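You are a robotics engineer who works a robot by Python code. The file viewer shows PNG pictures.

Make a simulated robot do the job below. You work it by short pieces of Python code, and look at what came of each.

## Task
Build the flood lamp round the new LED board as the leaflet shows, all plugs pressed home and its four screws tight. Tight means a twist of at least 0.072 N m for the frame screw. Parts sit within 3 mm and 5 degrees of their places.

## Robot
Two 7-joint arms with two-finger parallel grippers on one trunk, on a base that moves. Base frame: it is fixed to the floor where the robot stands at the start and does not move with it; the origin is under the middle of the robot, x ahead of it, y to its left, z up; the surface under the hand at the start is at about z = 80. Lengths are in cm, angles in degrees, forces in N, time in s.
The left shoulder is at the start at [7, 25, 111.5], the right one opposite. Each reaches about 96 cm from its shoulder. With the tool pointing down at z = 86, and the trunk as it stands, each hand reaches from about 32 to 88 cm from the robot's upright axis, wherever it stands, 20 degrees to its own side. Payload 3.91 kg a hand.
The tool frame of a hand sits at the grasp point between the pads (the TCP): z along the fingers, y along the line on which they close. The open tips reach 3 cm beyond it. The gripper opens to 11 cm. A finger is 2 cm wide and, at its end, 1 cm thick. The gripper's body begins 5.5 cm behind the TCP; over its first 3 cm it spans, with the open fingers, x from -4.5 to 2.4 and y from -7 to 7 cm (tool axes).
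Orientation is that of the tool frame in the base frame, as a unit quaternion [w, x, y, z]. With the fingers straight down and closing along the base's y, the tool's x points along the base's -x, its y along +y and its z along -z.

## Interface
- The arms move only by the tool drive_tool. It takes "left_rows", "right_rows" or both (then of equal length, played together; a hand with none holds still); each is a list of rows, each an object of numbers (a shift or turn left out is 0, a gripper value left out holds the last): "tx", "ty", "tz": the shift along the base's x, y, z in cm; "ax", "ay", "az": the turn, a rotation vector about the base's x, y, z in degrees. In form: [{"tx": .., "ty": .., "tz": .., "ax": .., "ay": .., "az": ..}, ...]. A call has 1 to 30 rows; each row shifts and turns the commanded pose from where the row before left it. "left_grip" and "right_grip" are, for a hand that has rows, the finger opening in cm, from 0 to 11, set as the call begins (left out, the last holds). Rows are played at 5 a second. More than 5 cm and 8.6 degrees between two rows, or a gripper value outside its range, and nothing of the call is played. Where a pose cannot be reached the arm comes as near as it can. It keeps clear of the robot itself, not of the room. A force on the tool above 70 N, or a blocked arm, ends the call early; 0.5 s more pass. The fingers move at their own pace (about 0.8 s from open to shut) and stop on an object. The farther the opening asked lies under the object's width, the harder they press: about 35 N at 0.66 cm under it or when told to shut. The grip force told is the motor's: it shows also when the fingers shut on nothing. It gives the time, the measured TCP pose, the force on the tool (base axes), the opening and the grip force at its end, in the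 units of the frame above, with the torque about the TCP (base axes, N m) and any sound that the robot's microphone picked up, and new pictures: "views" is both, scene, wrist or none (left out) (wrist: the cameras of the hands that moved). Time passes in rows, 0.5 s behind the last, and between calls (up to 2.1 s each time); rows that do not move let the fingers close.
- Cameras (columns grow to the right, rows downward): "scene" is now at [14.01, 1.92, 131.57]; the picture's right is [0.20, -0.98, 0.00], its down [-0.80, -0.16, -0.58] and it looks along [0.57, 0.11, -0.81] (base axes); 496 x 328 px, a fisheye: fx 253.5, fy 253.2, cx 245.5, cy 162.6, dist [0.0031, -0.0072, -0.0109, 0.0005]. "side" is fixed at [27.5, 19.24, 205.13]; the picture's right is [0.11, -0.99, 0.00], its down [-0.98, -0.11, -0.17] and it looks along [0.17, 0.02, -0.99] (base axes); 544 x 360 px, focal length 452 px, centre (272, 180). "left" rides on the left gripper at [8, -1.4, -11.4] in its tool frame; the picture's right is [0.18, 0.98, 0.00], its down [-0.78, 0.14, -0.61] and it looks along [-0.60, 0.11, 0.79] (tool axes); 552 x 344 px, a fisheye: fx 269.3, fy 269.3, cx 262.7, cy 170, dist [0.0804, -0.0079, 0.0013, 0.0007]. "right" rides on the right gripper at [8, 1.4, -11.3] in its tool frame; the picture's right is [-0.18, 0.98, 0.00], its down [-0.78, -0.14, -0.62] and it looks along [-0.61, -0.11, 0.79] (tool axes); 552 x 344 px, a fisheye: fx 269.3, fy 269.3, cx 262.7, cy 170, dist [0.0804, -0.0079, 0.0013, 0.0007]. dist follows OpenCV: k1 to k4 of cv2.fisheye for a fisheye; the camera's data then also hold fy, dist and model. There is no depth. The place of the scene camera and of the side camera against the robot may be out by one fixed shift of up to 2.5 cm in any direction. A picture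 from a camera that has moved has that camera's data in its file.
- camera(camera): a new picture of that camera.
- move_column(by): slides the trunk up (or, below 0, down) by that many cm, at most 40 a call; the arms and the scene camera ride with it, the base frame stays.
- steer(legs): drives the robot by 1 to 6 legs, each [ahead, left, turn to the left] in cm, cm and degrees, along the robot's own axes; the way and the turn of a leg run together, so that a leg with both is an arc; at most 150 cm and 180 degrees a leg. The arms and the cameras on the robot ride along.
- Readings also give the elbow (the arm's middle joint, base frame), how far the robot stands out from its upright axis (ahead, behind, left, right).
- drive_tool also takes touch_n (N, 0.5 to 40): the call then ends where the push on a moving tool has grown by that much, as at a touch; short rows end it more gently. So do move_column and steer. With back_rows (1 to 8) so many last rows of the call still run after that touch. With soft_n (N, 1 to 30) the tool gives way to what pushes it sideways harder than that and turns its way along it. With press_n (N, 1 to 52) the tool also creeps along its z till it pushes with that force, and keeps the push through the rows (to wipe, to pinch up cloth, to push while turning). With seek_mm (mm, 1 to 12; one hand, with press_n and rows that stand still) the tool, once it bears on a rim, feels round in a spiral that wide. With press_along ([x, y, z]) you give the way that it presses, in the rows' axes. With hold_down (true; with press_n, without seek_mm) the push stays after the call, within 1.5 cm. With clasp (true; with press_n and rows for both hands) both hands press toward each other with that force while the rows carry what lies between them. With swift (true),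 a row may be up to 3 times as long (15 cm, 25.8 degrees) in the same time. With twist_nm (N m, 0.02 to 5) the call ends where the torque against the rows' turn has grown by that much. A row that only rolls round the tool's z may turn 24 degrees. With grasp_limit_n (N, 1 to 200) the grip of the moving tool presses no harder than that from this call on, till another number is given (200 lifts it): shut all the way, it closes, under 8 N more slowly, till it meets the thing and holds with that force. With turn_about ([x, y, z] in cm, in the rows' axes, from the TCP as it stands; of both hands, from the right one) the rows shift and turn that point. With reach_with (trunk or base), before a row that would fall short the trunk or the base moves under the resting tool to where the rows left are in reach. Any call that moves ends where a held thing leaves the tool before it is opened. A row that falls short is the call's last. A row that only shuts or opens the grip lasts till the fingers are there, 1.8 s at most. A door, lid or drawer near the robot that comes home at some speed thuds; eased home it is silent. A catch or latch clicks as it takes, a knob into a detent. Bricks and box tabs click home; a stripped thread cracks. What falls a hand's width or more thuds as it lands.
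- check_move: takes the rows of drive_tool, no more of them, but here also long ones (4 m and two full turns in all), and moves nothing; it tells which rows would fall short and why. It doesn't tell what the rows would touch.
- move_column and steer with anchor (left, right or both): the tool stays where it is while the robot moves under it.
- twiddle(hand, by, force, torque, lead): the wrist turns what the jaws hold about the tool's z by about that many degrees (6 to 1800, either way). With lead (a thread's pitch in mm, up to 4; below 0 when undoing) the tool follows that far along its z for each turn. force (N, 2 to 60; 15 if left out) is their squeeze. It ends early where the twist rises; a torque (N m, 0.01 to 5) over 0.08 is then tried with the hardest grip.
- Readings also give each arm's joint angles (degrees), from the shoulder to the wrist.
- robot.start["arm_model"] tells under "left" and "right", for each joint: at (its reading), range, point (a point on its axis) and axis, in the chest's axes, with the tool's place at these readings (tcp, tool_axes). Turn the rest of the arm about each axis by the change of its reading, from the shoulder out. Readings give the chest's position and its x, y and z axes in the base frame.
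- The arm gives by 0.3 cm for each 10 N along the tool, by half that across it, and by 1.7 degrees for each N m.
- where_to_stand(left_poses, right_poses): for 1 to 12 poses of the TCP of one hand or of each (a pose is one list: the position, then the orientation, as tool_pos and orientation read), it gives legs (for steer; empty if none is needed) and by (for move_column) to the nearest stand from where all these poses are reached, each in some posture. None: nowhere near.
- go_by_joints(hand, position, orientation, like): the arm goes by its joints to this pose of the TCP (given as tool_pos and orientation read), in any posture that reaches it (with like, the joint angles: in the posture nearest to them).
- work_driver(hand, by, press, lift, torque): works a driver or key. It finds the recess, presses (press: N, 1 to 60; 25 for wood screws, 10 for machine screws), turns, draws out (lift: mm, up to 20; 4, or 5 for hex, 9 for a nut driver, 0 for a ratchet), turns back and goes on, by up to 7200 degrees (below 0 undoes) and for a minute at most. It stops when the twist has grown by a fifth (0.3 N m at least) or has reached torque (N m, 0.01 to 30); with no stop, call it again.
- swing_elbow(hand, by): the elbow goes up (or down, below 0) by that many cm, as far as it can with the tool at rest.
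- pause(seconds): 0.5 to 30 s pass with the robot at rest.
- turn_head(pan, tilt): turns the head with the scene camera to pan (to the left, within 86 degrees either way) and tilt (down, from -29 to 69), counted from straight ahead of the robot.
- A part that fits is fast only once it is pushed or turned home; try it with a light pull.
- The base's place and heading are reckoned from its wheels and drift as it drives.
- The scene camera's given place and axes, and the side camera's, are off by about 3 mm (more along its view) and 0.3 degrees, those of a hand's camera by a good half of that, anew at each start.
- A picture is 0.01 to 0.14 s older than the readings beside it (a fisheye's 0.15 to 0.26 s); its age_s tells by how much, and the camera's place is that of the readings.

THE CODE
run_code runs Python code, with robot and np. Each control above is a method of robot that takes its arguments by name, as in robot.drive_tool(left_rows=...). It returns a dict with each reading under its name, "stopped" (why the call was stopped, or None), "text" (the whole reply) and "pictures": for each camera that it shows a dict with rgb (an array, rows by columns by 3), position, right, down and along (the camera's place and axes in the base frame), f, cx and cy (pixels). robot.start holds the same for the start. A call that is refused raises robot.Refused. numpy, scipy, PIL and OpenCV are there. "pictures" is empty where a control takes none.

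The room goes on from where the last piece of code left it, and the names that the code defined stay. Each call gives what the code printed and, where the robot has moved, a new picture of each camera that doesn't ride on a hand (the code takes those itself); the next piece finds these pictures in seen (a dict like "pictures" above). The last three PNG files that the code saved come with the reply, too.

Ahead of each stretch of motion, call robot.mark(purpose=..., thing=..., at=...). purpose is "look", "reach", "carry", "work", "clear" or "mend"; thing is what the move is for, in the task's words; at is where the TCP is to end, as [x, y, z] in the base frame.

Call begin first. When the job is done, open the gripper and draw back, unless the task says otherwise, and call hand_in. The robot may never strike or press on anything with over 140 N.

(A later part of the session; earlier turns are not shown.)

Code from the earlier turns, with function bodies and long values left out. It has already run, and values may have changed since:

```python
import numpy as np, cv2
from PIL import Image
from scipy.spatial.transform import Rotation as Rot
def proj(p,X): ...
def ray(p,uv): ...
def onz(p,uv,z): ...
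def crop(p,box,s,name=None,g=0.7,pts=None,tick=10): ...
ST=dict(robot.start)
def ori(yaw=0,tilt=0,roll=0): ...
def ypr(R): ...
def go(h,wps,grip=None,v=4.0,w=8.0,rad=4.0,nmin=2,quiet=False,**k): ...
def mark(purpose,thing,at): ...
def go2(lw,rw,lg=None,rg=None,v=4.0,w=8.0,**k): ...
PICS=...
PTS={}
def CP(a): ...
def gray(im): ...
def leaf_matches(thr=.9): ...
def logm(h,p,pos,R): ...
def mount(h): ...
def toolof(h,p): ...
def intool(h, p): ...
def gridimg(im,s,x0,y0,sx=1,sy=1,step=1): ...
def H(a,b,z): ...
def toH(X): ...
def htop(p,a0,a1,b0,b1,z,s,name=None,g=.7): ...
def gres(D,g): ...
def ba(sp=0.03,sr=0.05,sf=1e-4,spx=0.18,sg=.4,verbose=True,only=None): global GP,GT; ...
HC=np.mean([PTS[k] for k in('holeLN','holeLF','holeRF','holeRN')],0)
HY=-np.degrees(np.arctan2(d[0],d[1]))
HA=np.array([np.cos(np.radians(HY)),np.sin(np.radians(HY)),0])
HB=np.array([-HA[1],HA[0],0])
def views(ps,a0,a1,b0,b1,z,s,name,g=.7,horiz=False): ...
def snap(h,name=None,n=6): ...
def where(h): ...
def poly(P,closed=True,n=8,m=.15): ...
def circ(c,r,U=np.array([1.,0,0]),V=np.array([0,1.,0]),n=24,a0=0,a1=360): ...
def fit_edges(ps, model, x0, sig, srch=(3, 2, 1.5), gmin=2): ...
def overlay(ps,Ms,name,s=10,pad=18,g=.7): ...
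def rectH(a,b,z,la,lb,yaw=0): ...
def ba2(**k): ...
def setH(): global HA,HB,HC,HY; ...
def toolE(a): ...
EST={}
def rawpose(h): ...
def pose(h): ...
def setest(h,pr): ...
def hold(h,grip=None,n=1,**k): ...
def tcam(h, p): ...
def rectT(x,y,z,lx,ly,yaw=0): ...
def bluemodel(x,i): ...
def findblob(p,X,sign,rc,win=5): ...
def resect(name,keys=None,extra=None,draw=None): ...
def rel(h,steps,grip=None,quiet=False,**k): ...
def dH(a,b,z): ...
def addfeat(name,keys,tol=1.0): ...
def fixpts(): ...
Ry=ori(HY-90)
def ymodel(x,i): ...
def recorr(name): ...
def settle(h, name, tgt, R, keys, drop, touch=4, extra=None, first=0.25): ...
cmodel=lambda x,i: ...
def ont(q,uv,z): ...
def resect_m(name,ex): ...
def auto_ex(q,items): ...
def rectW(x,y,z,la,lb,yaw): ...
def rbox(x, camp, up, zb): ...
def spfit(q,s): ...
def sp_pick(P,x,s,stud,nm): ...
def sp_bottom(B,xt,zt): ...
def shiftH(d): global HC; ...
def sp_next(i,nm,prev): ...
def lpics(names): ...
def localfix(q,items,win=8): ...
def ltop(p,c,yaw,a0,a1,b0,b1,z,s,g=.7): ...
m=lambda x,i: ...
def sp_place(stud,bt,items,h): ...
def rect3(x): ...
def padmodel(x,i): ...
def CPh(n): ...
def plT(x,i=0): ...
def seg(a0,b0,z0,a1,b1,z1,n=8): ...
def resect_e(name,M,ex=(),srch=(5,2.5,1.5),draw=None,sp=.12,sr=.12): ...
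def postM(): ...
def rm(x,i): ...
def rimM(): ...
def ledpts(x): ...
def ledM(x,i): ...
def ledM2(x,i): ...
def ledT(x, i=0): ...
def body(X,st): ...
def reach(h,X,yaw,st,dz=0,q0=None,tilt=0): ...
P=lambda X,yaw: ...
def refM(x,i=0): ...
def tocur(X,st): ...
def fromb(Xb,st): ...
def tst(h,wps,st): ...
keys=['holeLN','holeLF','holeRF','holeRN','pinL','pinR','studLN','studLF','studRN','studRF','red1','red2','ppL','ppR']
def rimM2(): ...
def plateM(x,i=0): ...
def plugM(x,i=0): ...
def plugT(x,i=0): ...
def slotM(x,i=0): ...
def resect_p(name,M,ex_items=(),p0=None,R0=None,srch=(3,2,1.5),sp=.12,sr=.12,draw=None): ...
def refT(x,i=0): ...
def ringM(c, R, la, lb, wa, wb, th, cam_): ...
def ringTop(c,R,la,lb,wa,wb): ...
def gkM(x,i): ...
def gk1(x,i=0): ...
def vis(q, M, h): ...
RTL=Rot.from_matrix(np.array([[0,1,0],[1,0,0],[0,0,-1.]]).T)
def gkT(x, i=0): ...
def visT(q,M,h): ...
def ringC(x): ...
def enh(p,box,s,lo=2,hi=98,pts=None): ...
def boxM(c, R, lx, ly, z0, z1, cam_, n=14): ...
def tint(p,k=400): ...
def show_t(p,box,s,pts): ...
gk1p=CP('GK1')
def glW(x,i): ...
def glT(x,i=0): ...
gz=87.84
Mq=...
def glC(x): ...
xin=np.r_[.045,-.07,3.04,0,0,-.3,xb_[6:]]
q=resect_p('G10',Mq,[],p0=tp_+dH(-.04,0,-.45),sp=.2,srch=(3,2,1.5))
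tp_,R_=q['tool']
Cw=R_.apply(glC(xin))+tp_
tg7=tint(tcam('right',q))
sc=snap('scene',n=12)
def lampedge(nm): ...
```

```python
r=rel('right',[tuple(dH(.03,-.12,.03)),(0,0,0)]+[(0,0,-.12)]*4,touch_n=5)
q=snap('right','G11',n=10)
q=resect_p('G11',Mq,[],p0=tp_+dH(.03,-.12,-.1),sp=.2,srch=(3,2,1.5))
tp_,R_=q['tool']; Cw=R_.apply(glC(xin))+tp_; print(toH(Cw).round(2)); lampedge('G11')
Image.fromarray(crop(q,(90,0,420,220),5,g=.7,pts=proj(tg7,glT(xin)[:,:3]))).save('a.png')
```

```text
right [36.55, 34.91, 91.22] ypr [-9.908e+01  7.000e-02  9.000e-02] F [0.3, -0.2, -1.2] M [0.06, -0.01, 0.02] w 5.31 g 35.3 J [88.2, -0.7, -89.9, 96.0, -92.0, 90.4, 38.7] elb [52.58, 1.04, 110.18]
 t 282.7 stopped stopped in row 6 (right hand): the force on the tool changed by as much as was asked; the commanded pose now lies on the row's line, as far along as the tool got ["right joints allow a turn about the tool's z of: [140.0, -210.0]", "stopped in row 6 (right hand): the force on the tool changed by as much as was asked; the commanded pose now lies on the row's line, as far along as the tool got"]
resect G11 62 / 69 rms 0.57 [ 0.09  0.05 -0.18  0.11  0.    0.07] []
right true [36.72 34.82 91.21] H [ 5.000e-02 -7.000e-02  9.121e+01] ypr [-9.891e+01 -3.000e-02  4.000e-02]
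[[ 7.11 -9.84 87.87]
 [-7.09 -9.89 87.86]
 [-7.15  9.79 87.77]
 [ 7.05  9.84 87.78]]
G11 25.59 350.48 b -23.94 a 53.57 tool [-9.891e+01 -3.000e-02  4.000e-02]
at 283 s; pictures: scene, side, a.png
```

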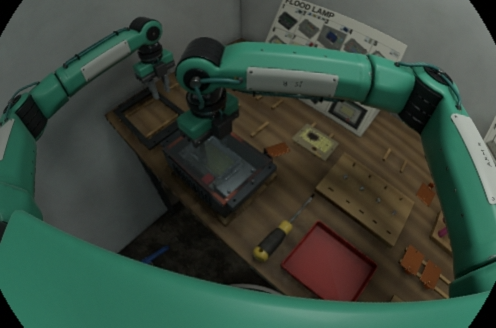

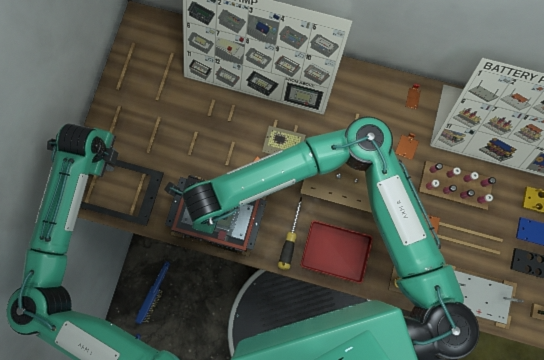

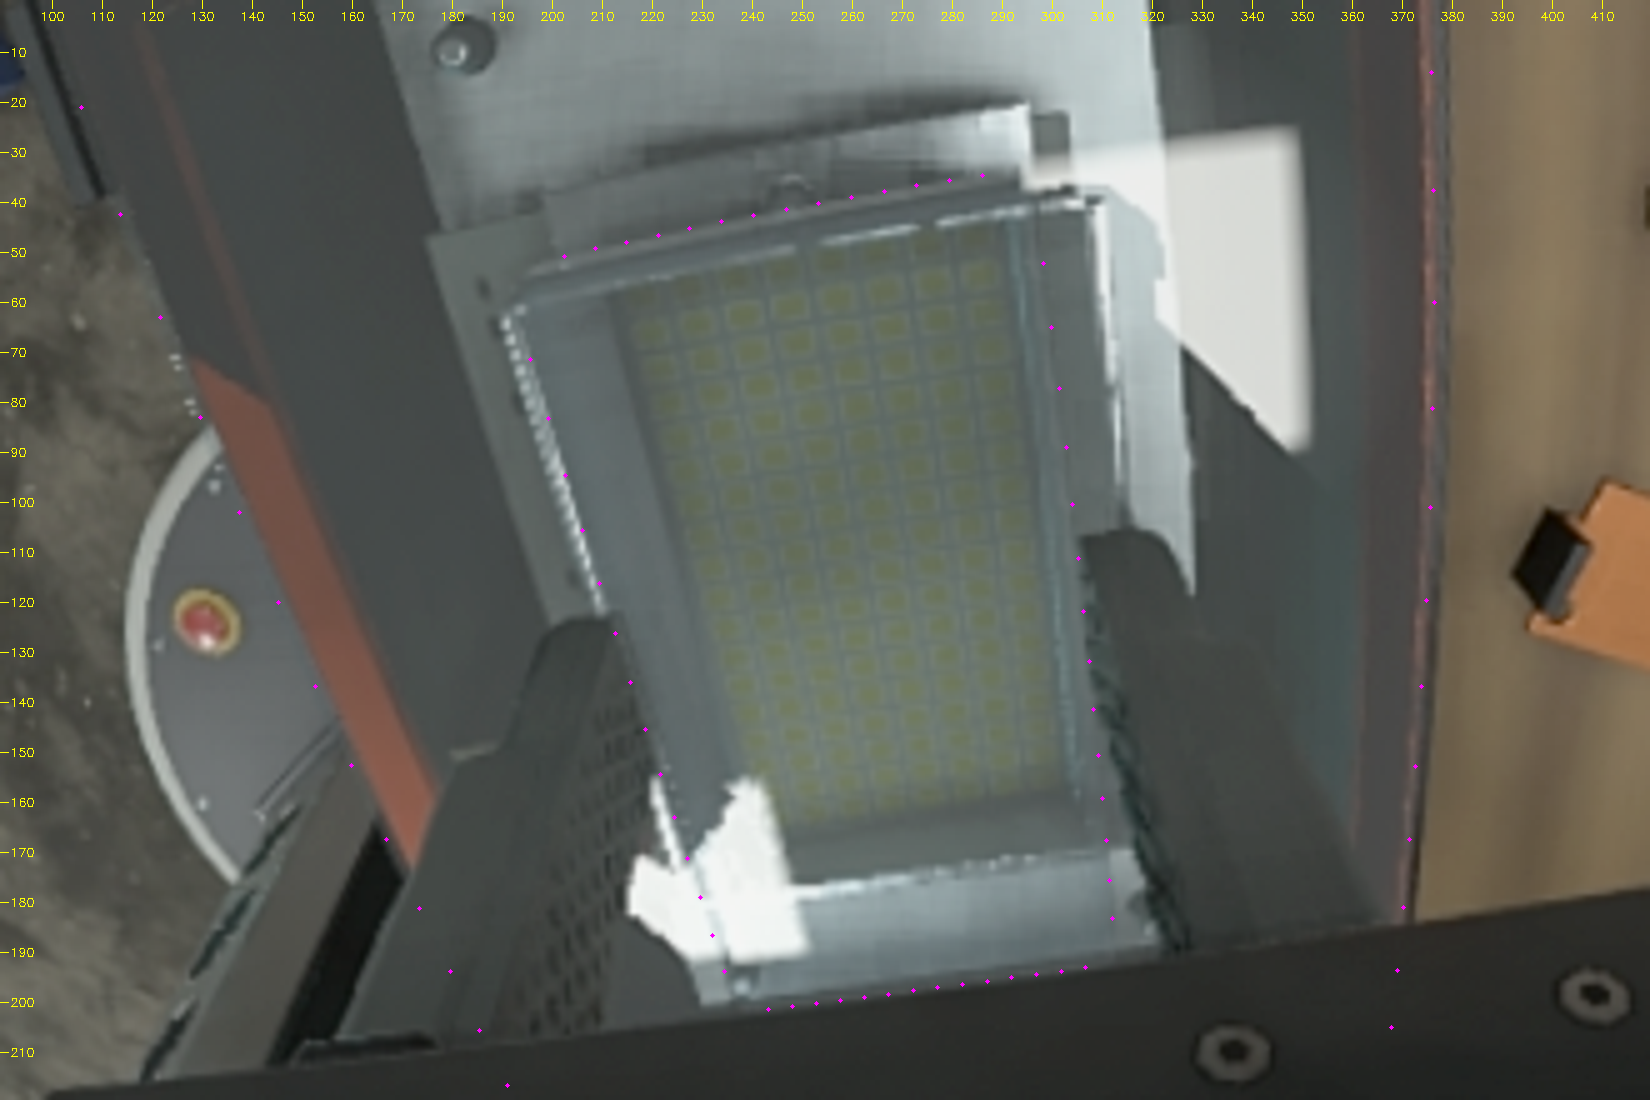

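```python
f1=snap('left','F3',n=8); s6=CP('S7'); 
fp_=[f1,gk1p,CP('M2'),s6]
def frW(x,i):
    o=x[9+3*(i-1):12+3*(i-1)] if i else 0
    c=np.array([x[0],x[1],x[2]])+o; R=Rot.from_euler('z',x[3],degrees=True)
    M=ringM(c,R,x[4],x[5],x[6],x[7],x[8],fp_[i]['position'])
    M0=ringTop(c,R,x[4],x[5],x[6],x[7])
    st=[poly([c+R.apply([-4.5,b,-x[8]]),c+R.apply([4.5,b,-x[8]])],False,n=8) for b in (x[18],x[18]-.8)]
    return np.concatenate([M0]+st)
c=np.array([42,65,81.65])-.95*HA-.45*HB
x0=np.r_[c,HY,15.4,23.7,1.75,3.15,.8,[0]*9,6.85]
def visw(p,M,w):
    q=dict(p); q['tool']=toolof('left',PICS[p['nm']][0]); w0=ST['left_grip_width']; ST['left_grip_width']=w; v=vis(q,M,'left'); ST['left_grip_width']=w0; return v
f1['nm']='F3'; gk1p['nm']='GK1'; fp_[2]['nm']='M2'
vf=[visw(f1,frW(x0,0),3.16),visw(gk1p,frW(x0,1),1.96),visw(fp_[2],frW(x0,2),8.66)]
u=toH(frW(x0,3)[:,:3]-c+HC); vf.append(~((u[:,0]<-3)&(u[:,1]<-7))); vf[3][-16:]=False; vf[2][-16:]=False
xf=fit_edges(fp_,lambda x,i:frW(x,i)[vf[i]],x0,[.3,.3,.2,1,.2,.2,.1,.1,.001]+[.12]*9+[.3],srch=(4,2.5,1.5))
crop(f1,(0,0,400,230),4,'a.png',g=.6,pts=proj(f1,frW(xf,0)[vf[0]][:,:3]))
crop(gk1p,(0,0,400,230),4,'b.png',g=.6,pts=proj(gk1p,frW(xf,1)[vf[1]][:,:3]))
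tp_,R_=f1['tool']; print(tp_,ypr(R_),'frame centre in tool',R_.inv().apply(xf[:3]-tp_).round(2))
```

```text
fit [ 4.0868e+01  6.4705e+01  8.1585e+01 -8.9800e+00  1.5466e+01  2.3734e+01
  1.7340e+00  3.1040e+00  8.0000e-01  2.0100e-01 -1.5000e-02  1.1700e-01
 -2.7000e-02  5.0000e-03 -5.6000e-02  5.6000e-02 -7.8000e-02 -4.8000e-02
  6.8570e+00] n 332 / 335 rms 0.31
[47.66913859 65.46482616 86.78904429] [-9.883e+01  2.000e-02  4.700e-01] frame centre in tool [-1.79 -6.65  5.15]
at 283 s; pictures: a.png, b.png
```

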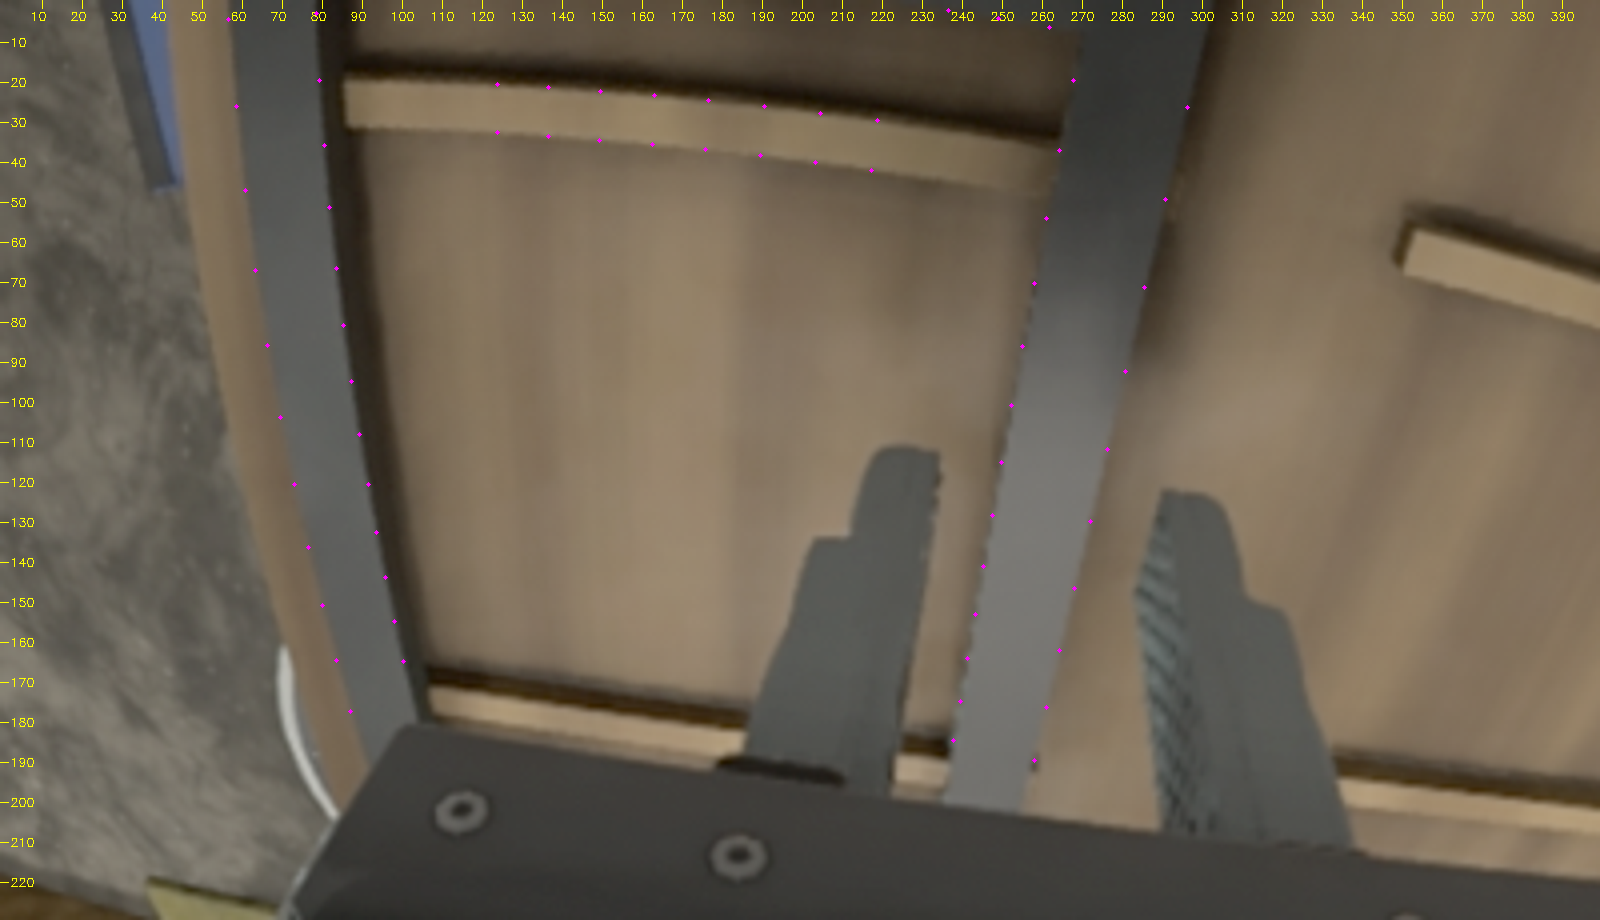

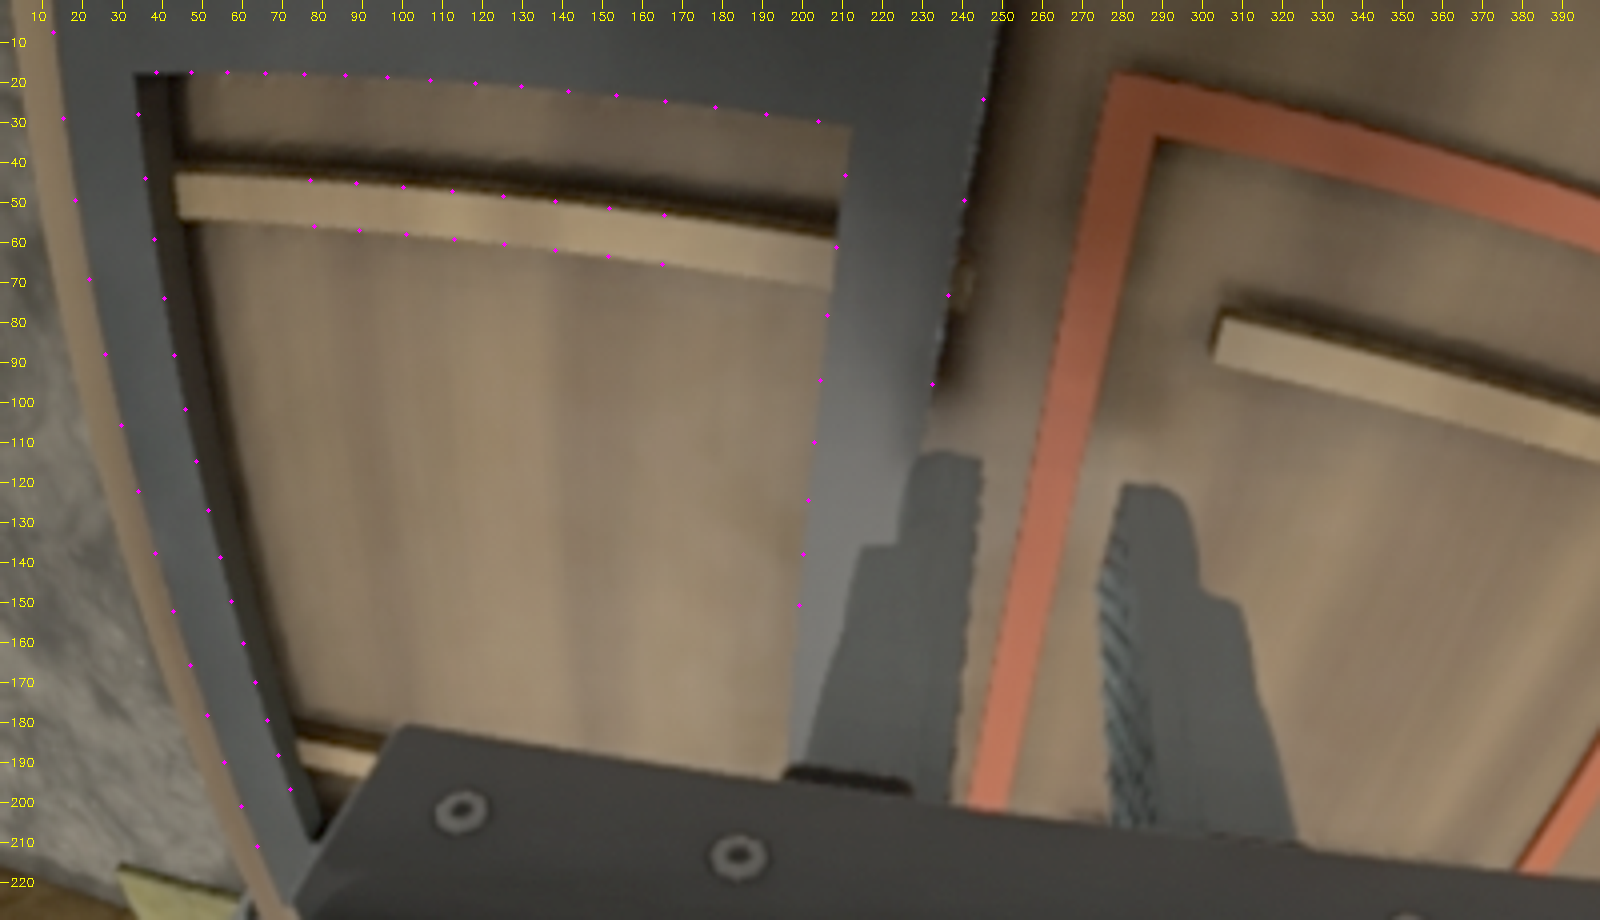

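```python
mark('clear','glass',H(0,-1,95))
r=rel('right',[(0,0,0),(0,0,0),(0,0,.6),(0,0,1.5),tuple(dH(.2,-.8,1.8))],grip=6.4)
qa=snap('right','G12')
FA=np.array([np.cos(np.radians(xf[3])),np.sin(np.radians(xf[3])),0]); FB=np.array([-FA[1],FA[0],0]); Rf=ori(xf[3]-90)
fg=np.array([xf[0],xf[1],83.9])+(xf[4]/2-xf[6]/2-.06)*FA+2.6*FB
setest('left',f1['tool'])
SC=[np.array([51.9,8.2,82.6]),np.array([51.1,3.2,82.6]),np.array([50.3,-1.7,82.6]),np.array([49.5,-6.7,82.6])]
mark('reach','frame and first screw',fg)
r=go2([(fg+[0,0,1.6],Rf),(fg,Rf)],[(H(8,-14,96),Ry),(SC[0]+[0,0,9.5],Ry),(SC[0]+[0,0,5.3],Ry)],rg=2.2)
f2=snap('left','F4'); s1=snap('right','SC1',n=10)
crop(qa,(90,0,420,220),5,'a.png',g=.7); crop(f2,(0,0,400,230),4,'b.png',g=.6); crop(s1,(200,60,340,215),8,'c.png',g=.9)
```

```text
right [36.8, 33.99, 95.21] ypr [-9.908e+01 -6.500e-01 -5.000e-02] F [0.0, 0.5, 0.2] M [-0.01, -0.01, -0.03] w 6.42 g 0.1 J [91.0, 0.6, -86.8, 98.0, -89.2, 92.5, 39.3] elb [53.27, 0.48, 112.34]
 t 284.4 stopped None ["right joints allow a turn about the tool's z of: [130.0, -210.0]"]
left [48.24, 66.01, 84.05] ypr [-9.892e+01 -2.500e-01  6.000e-02] F [-1.0, -0.4, -1.2] M [-0.03, 0.0, -0.04] w 3.16 g 0.1 J [72.7, 49.2, -75.1, 77.8, 78.4, -89.0, -94.6] elb [10.86, 66.57, 104.31]
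right [51.77, 8.26, 87.9] ypr [-9.892e+01  2.500e-01 -6.000e-02] F [0.0, 0.0, -0.5] M [-0.01, 0.01, -0.03] w 2.16 g 0.1 J [83.3, 43.6, -89.9, 119.2, -96.7, 88.6, 17.6] elb [54.88, -28.77, 108.26]
 t 287.6 stopped None ["left joints allow a turn about the tool's z of: [70.0, -270.0]", "right joints allow a turn about the tool's z of: [150.0, -190.0]"]
at 288 s; pictures: scene, side, a.png, b.png, c.png
```

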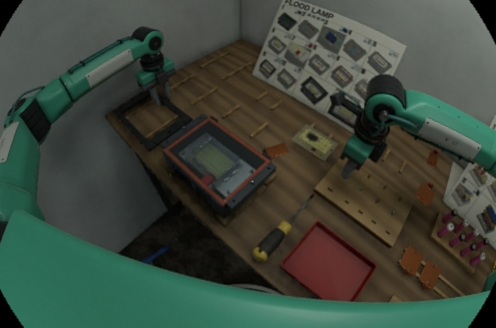

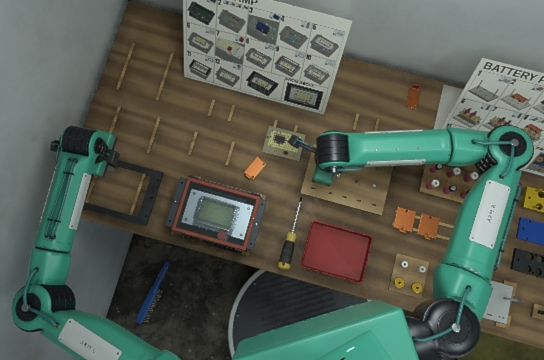

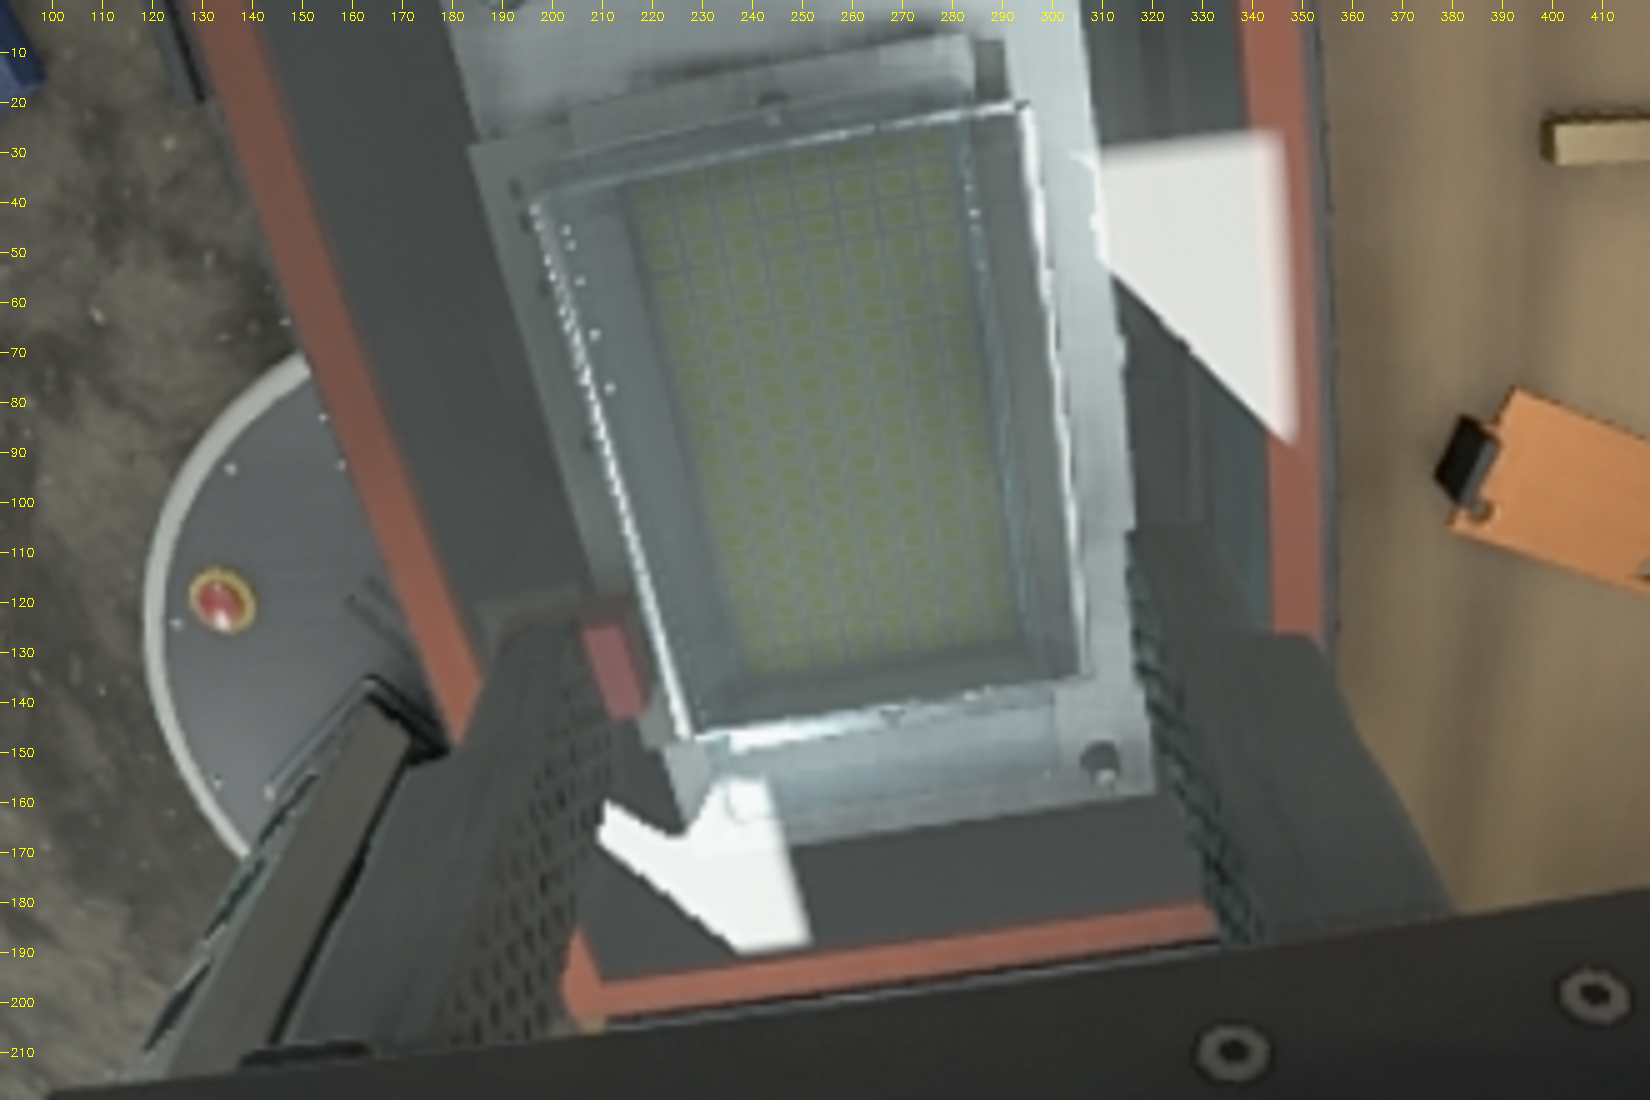

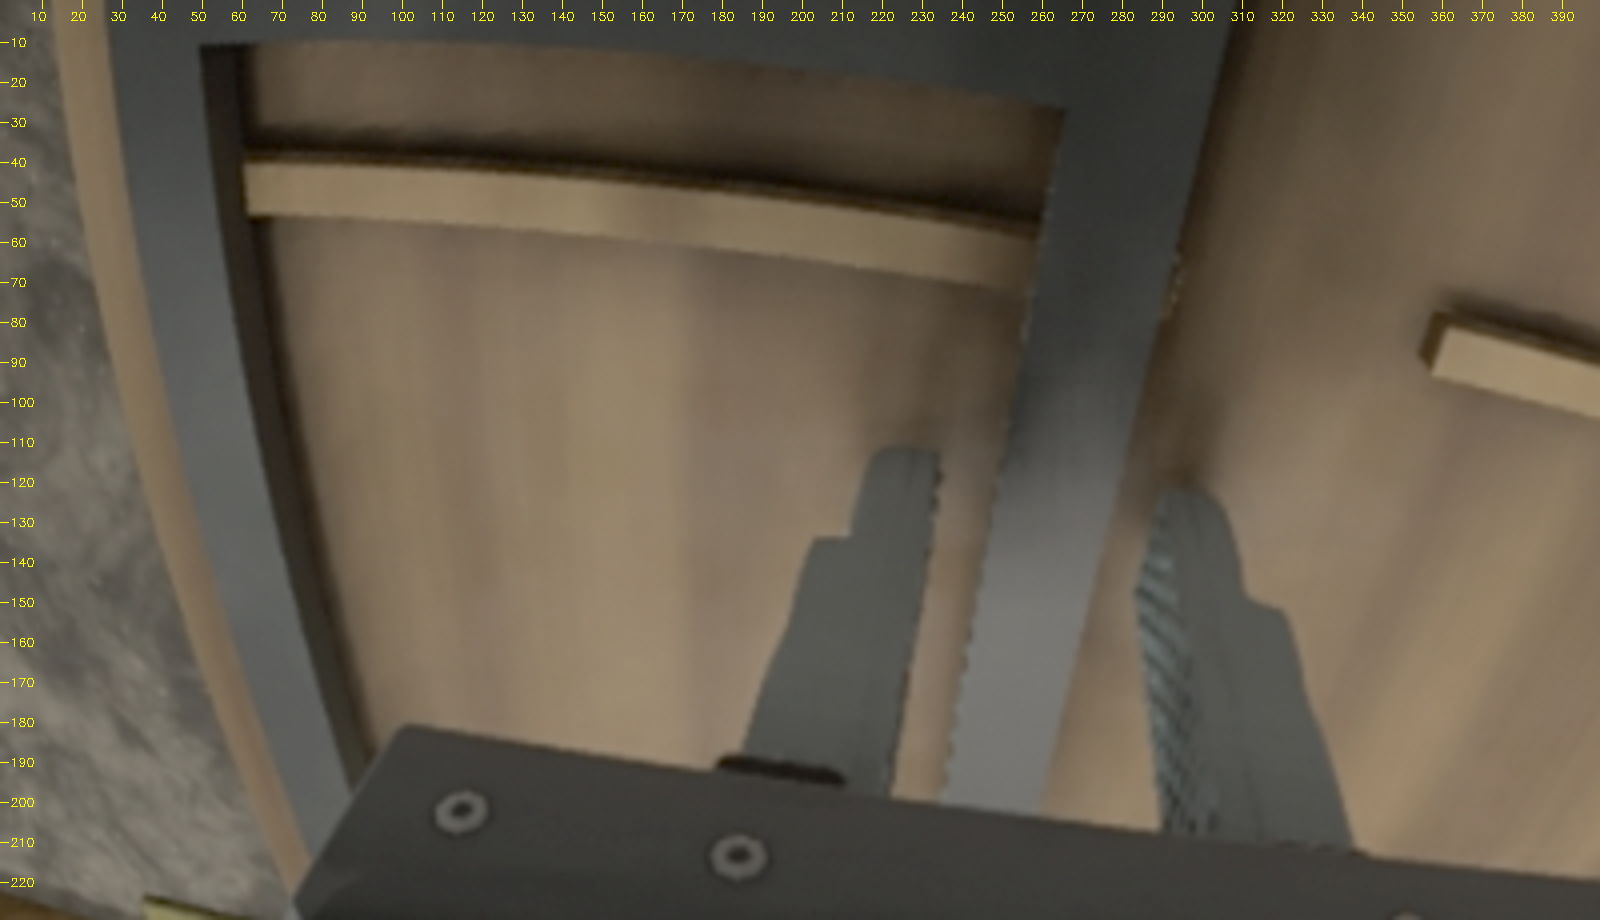

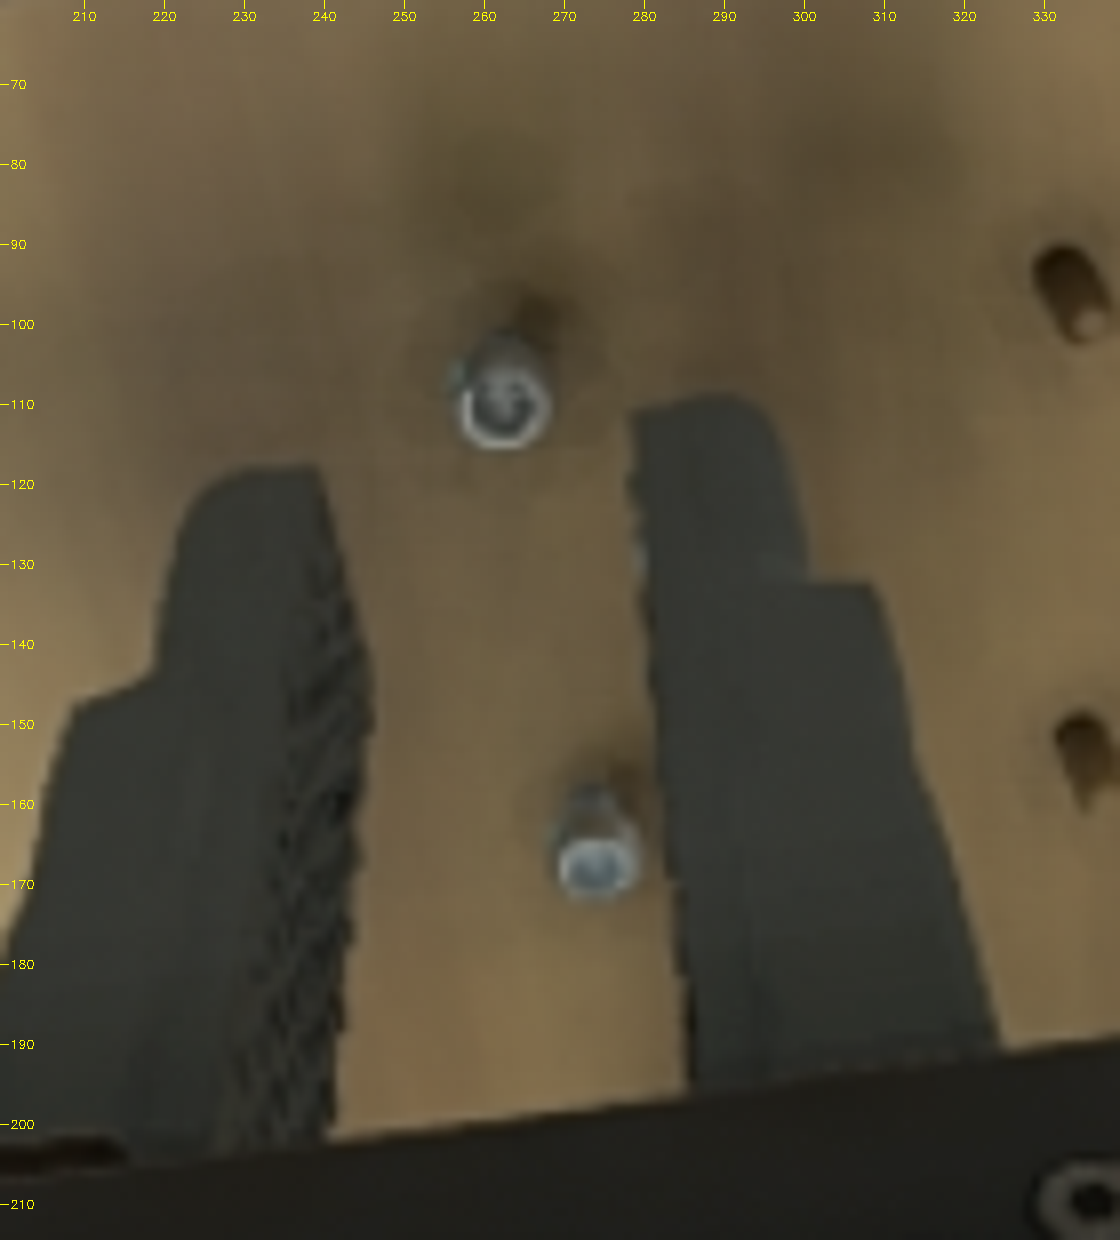

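```python
Mq2=np.concatenate([seg(7.1,-3,gz,7.1,6.,gz,12),seg(-7.14,-1,gz,-7.14,6.,gz,12),seg(-4.6,5.6,85.08,-4.6,6.3,85.08,3),seg(0,-8.65,85.08,4,-8.65,85.08,8),seg(-4.4,5.38,86.02,-3.3,5.38,86.02,5),circ(H(3.61,-7.6,85.08),.38,n=8,a0=0,a1=180)])
est_r=EST.get('right'); q=resect_p('G12',Mq2,[],sp=.2,srch=(4,2,1.5)); EST.pop('right')
def lampedge2(nm,uc=335):
    p=CP(nm); g=gray(p['rgb']).astype(float)
    col=g[5:45,uc-2:uc+3].mean(1); d=np.diff(col); j=d.argmax(); v=5+j+.5+(d[j+1]-d[j-1])/(2*(2*d[j]-d[j-1]-d[j+1]))
    row=g[50:60,338:356].mean(0); d=-np.diff(row); j=d.argmax(); u=338+j+.5+(d[j+1]-d[j-1])/(2*(2*d[j]-d[j-1]-d[j+1]))
    print(nm,round(v,2),round(u,2),'b',toH(onz(p,[uc,v],-82))[1].round(2),'a',toH(onz(p,[u,54.5],-82))[0].round(2))
for nm in('G9','G10','G11','G12'): lampedge2(nm)
tf=tcam('left',f2)
def frT(x,i=0):
    R=Rot.from_euler('ZXY',x[3:6],degrees=True)*RTL; c=np.array(x[:3])+R.apply([-(xf[4]-xf[6])/2,0,0])
    return ringTop(c,R,xf[4],xf[5],xf[6],xf[7])
x0=[-2.6,.06,2.35,0,0,0]; vfr=visT(f2,frT(x0),'left')
xt0=fit_edges([tf],lambda x,i:frT(x)[vfr],x0,[.3,.3,.3,1,.3,.3],srch=(4,2,1.5))
```

```text
resect G12 47 / 48 rms 0.41 [ 0.16  0.02 -0.37  0.01 -0.01 -0.03] []
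right true [36.88 34.01 94.82] H [ 0.33 -0.84 94.82] ypr [-9.898e+01 -6.300e-01 -4.000e-02]
G9 24.65 350.38 b -22.99 a 53.1
G10 23.14 350.42 b -19.8 a 53.2
G11 25.99 350.48 b -23.86 a 53.63
G12 26.33 347.43 b -23.63 a 52.25
fit [-2.532  0.085  2.261 -0.025 -0.136 -0.382] n 56 / 56 rms 0.35
at 288 s; pictures: none, as the robot has not moved
```

```python
r=hold('left',0,n=2)
f3=snap('left','F5')
mark('carry','frame',H(6.8,2.53,91.25))
r=rel('left',[(0,0,.3),(0,0,.8),(0,0,1.3)])
f4=snap('left','F6')
xt1=fit_edges([tcam('left',f3)],lambda x,i:frT(x)[vfr],xt0,[.3,.3,.3,1,2,2],srch=(4,2,1.5))
xt2=fit_edges([tcam('left',f4)],lambda x,i:frT(x)[vfr],xt1,[.3,.3,.3,1,2,2],srch=(5,2.5,1.5))
crop(f4,(0,0,400,230),4,'a.png',g=.6,pts=proj(tf,frT(xt2)[vfr][:,:3]))
```

```text
left [48.22, 66.02, 84.05] ypr [-9.892e+01 -2.500e-01  6.000e-02] F [0.5, 0.0, 0.4] M [0.18, -0.05, 0.06] w 1.65 g 35.3 J [72.7, 49.2, -75.1, 77.7, 78.4, -89.0, -94.7] elb [10.86, 66.57, 104.31]
 t 288.4 stopped None ["left joints allow a turn about the tool's z of: [70.0, -270.0]"]
left [48.05, 66.14, 86.47] ypr [-9.908e+01  1.600e-01  1.000e-02] F [0.1, -0.1, -3.0] M [0.04, -0.13, -0.01] w 1.65 g 34.8 J [74.4, 49.5, -74.1, 78.4, 79.3, -91.5, -94.6] elb [10.68, 66.73, 104.9]
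 t 289.4 stopped None ["left joints allow a turn about the tool's z of: [70.0, -270.0]"]
fit [-2.573  0.044  2.285  0.05   0.09  -0.256] n 52 / 56 rms 0.31
fit [-2.582  0.055  2.434  0.089  0.922 -0.368] n 48 / 56 rms 0.33
at 289 s; pictures: scene, side, a.png
```

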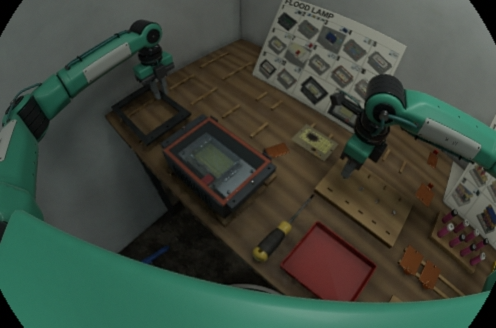

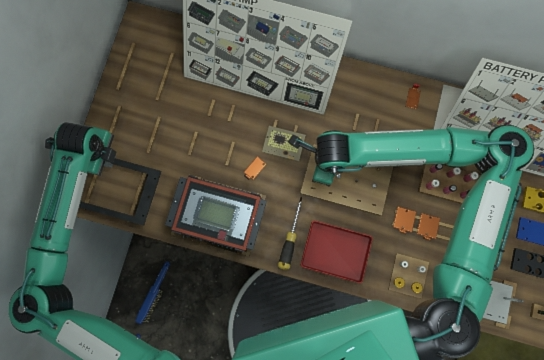

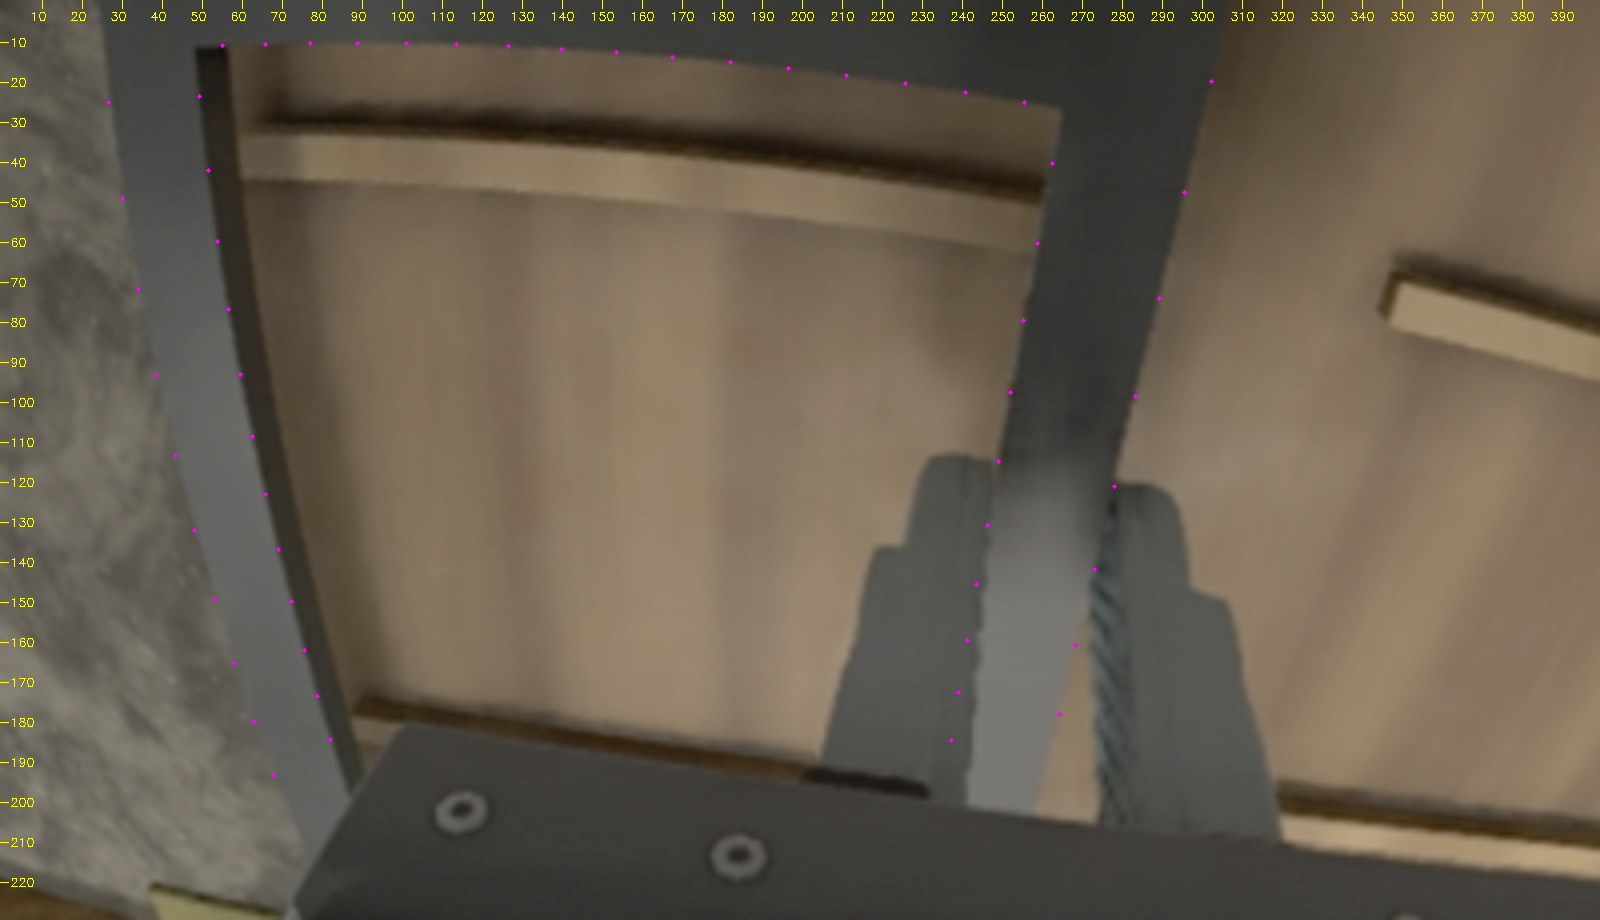

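```python
vfr=visT(f4,frT(xt1),'left')
xt2=fit_edges([tcam('left',f4)],lambda x,i:frT(x)[vfr],xt1,[.3,.3,.01,1,2,2],srch=(3,2,1.5))
tfr=H(6.82,2.58,91.27); Rfr=ori(HY-90+.05)
r=go('left',[((47.5,64,94),Rfr),(H(7,9,96),Rfr),(tfr+[0,0,3.6],Rfr),(tfr+[0,0,1.45],Rfr)],v=3.5,rad=4)
q=snap('left','F7',n=10); sd=snap('side','S12',n=10); sc=snap('scene','C12',n=10)
X=np.array([PTS[k] for k in keys])
crop(q,(0,0,330,230),5,'a.png',g=.65,pts=proj(q,X)); where('left')
crop(sd,(160,168,272,256),12,'b.png',g=.6); crop(sc,(150,100,290,215),9,'c.png',g=.55)
```

```text
fit [-2.568  0.045  2.287  0.016  0.214 -0.462] n 45 / 47 rms 0.24
left [44.06, 36.14, 92.58] ypr [-99.08  -0.     0.  ] F [0.0, 0.4, -1.8] M [0.06, -0.13, 0.04] w 1.65 g 35.3 J [80.0, 37.0, -77.9, 111.6, 84.5, -98.4, -48.5] elb [19.18, 62.92, 106.68]
 t 292.7 stopped None ["left joints allow a turn about the tool's z of: [120.0, -220.0]"]
left true [44.02 36.19 92.55] H [ 7.03  2.43 92.55] ypr [-9.908e+01  4.000e-02  3.000e-02]
at 293 s; pictures: scene, side, a.png, b.png, c.png
```

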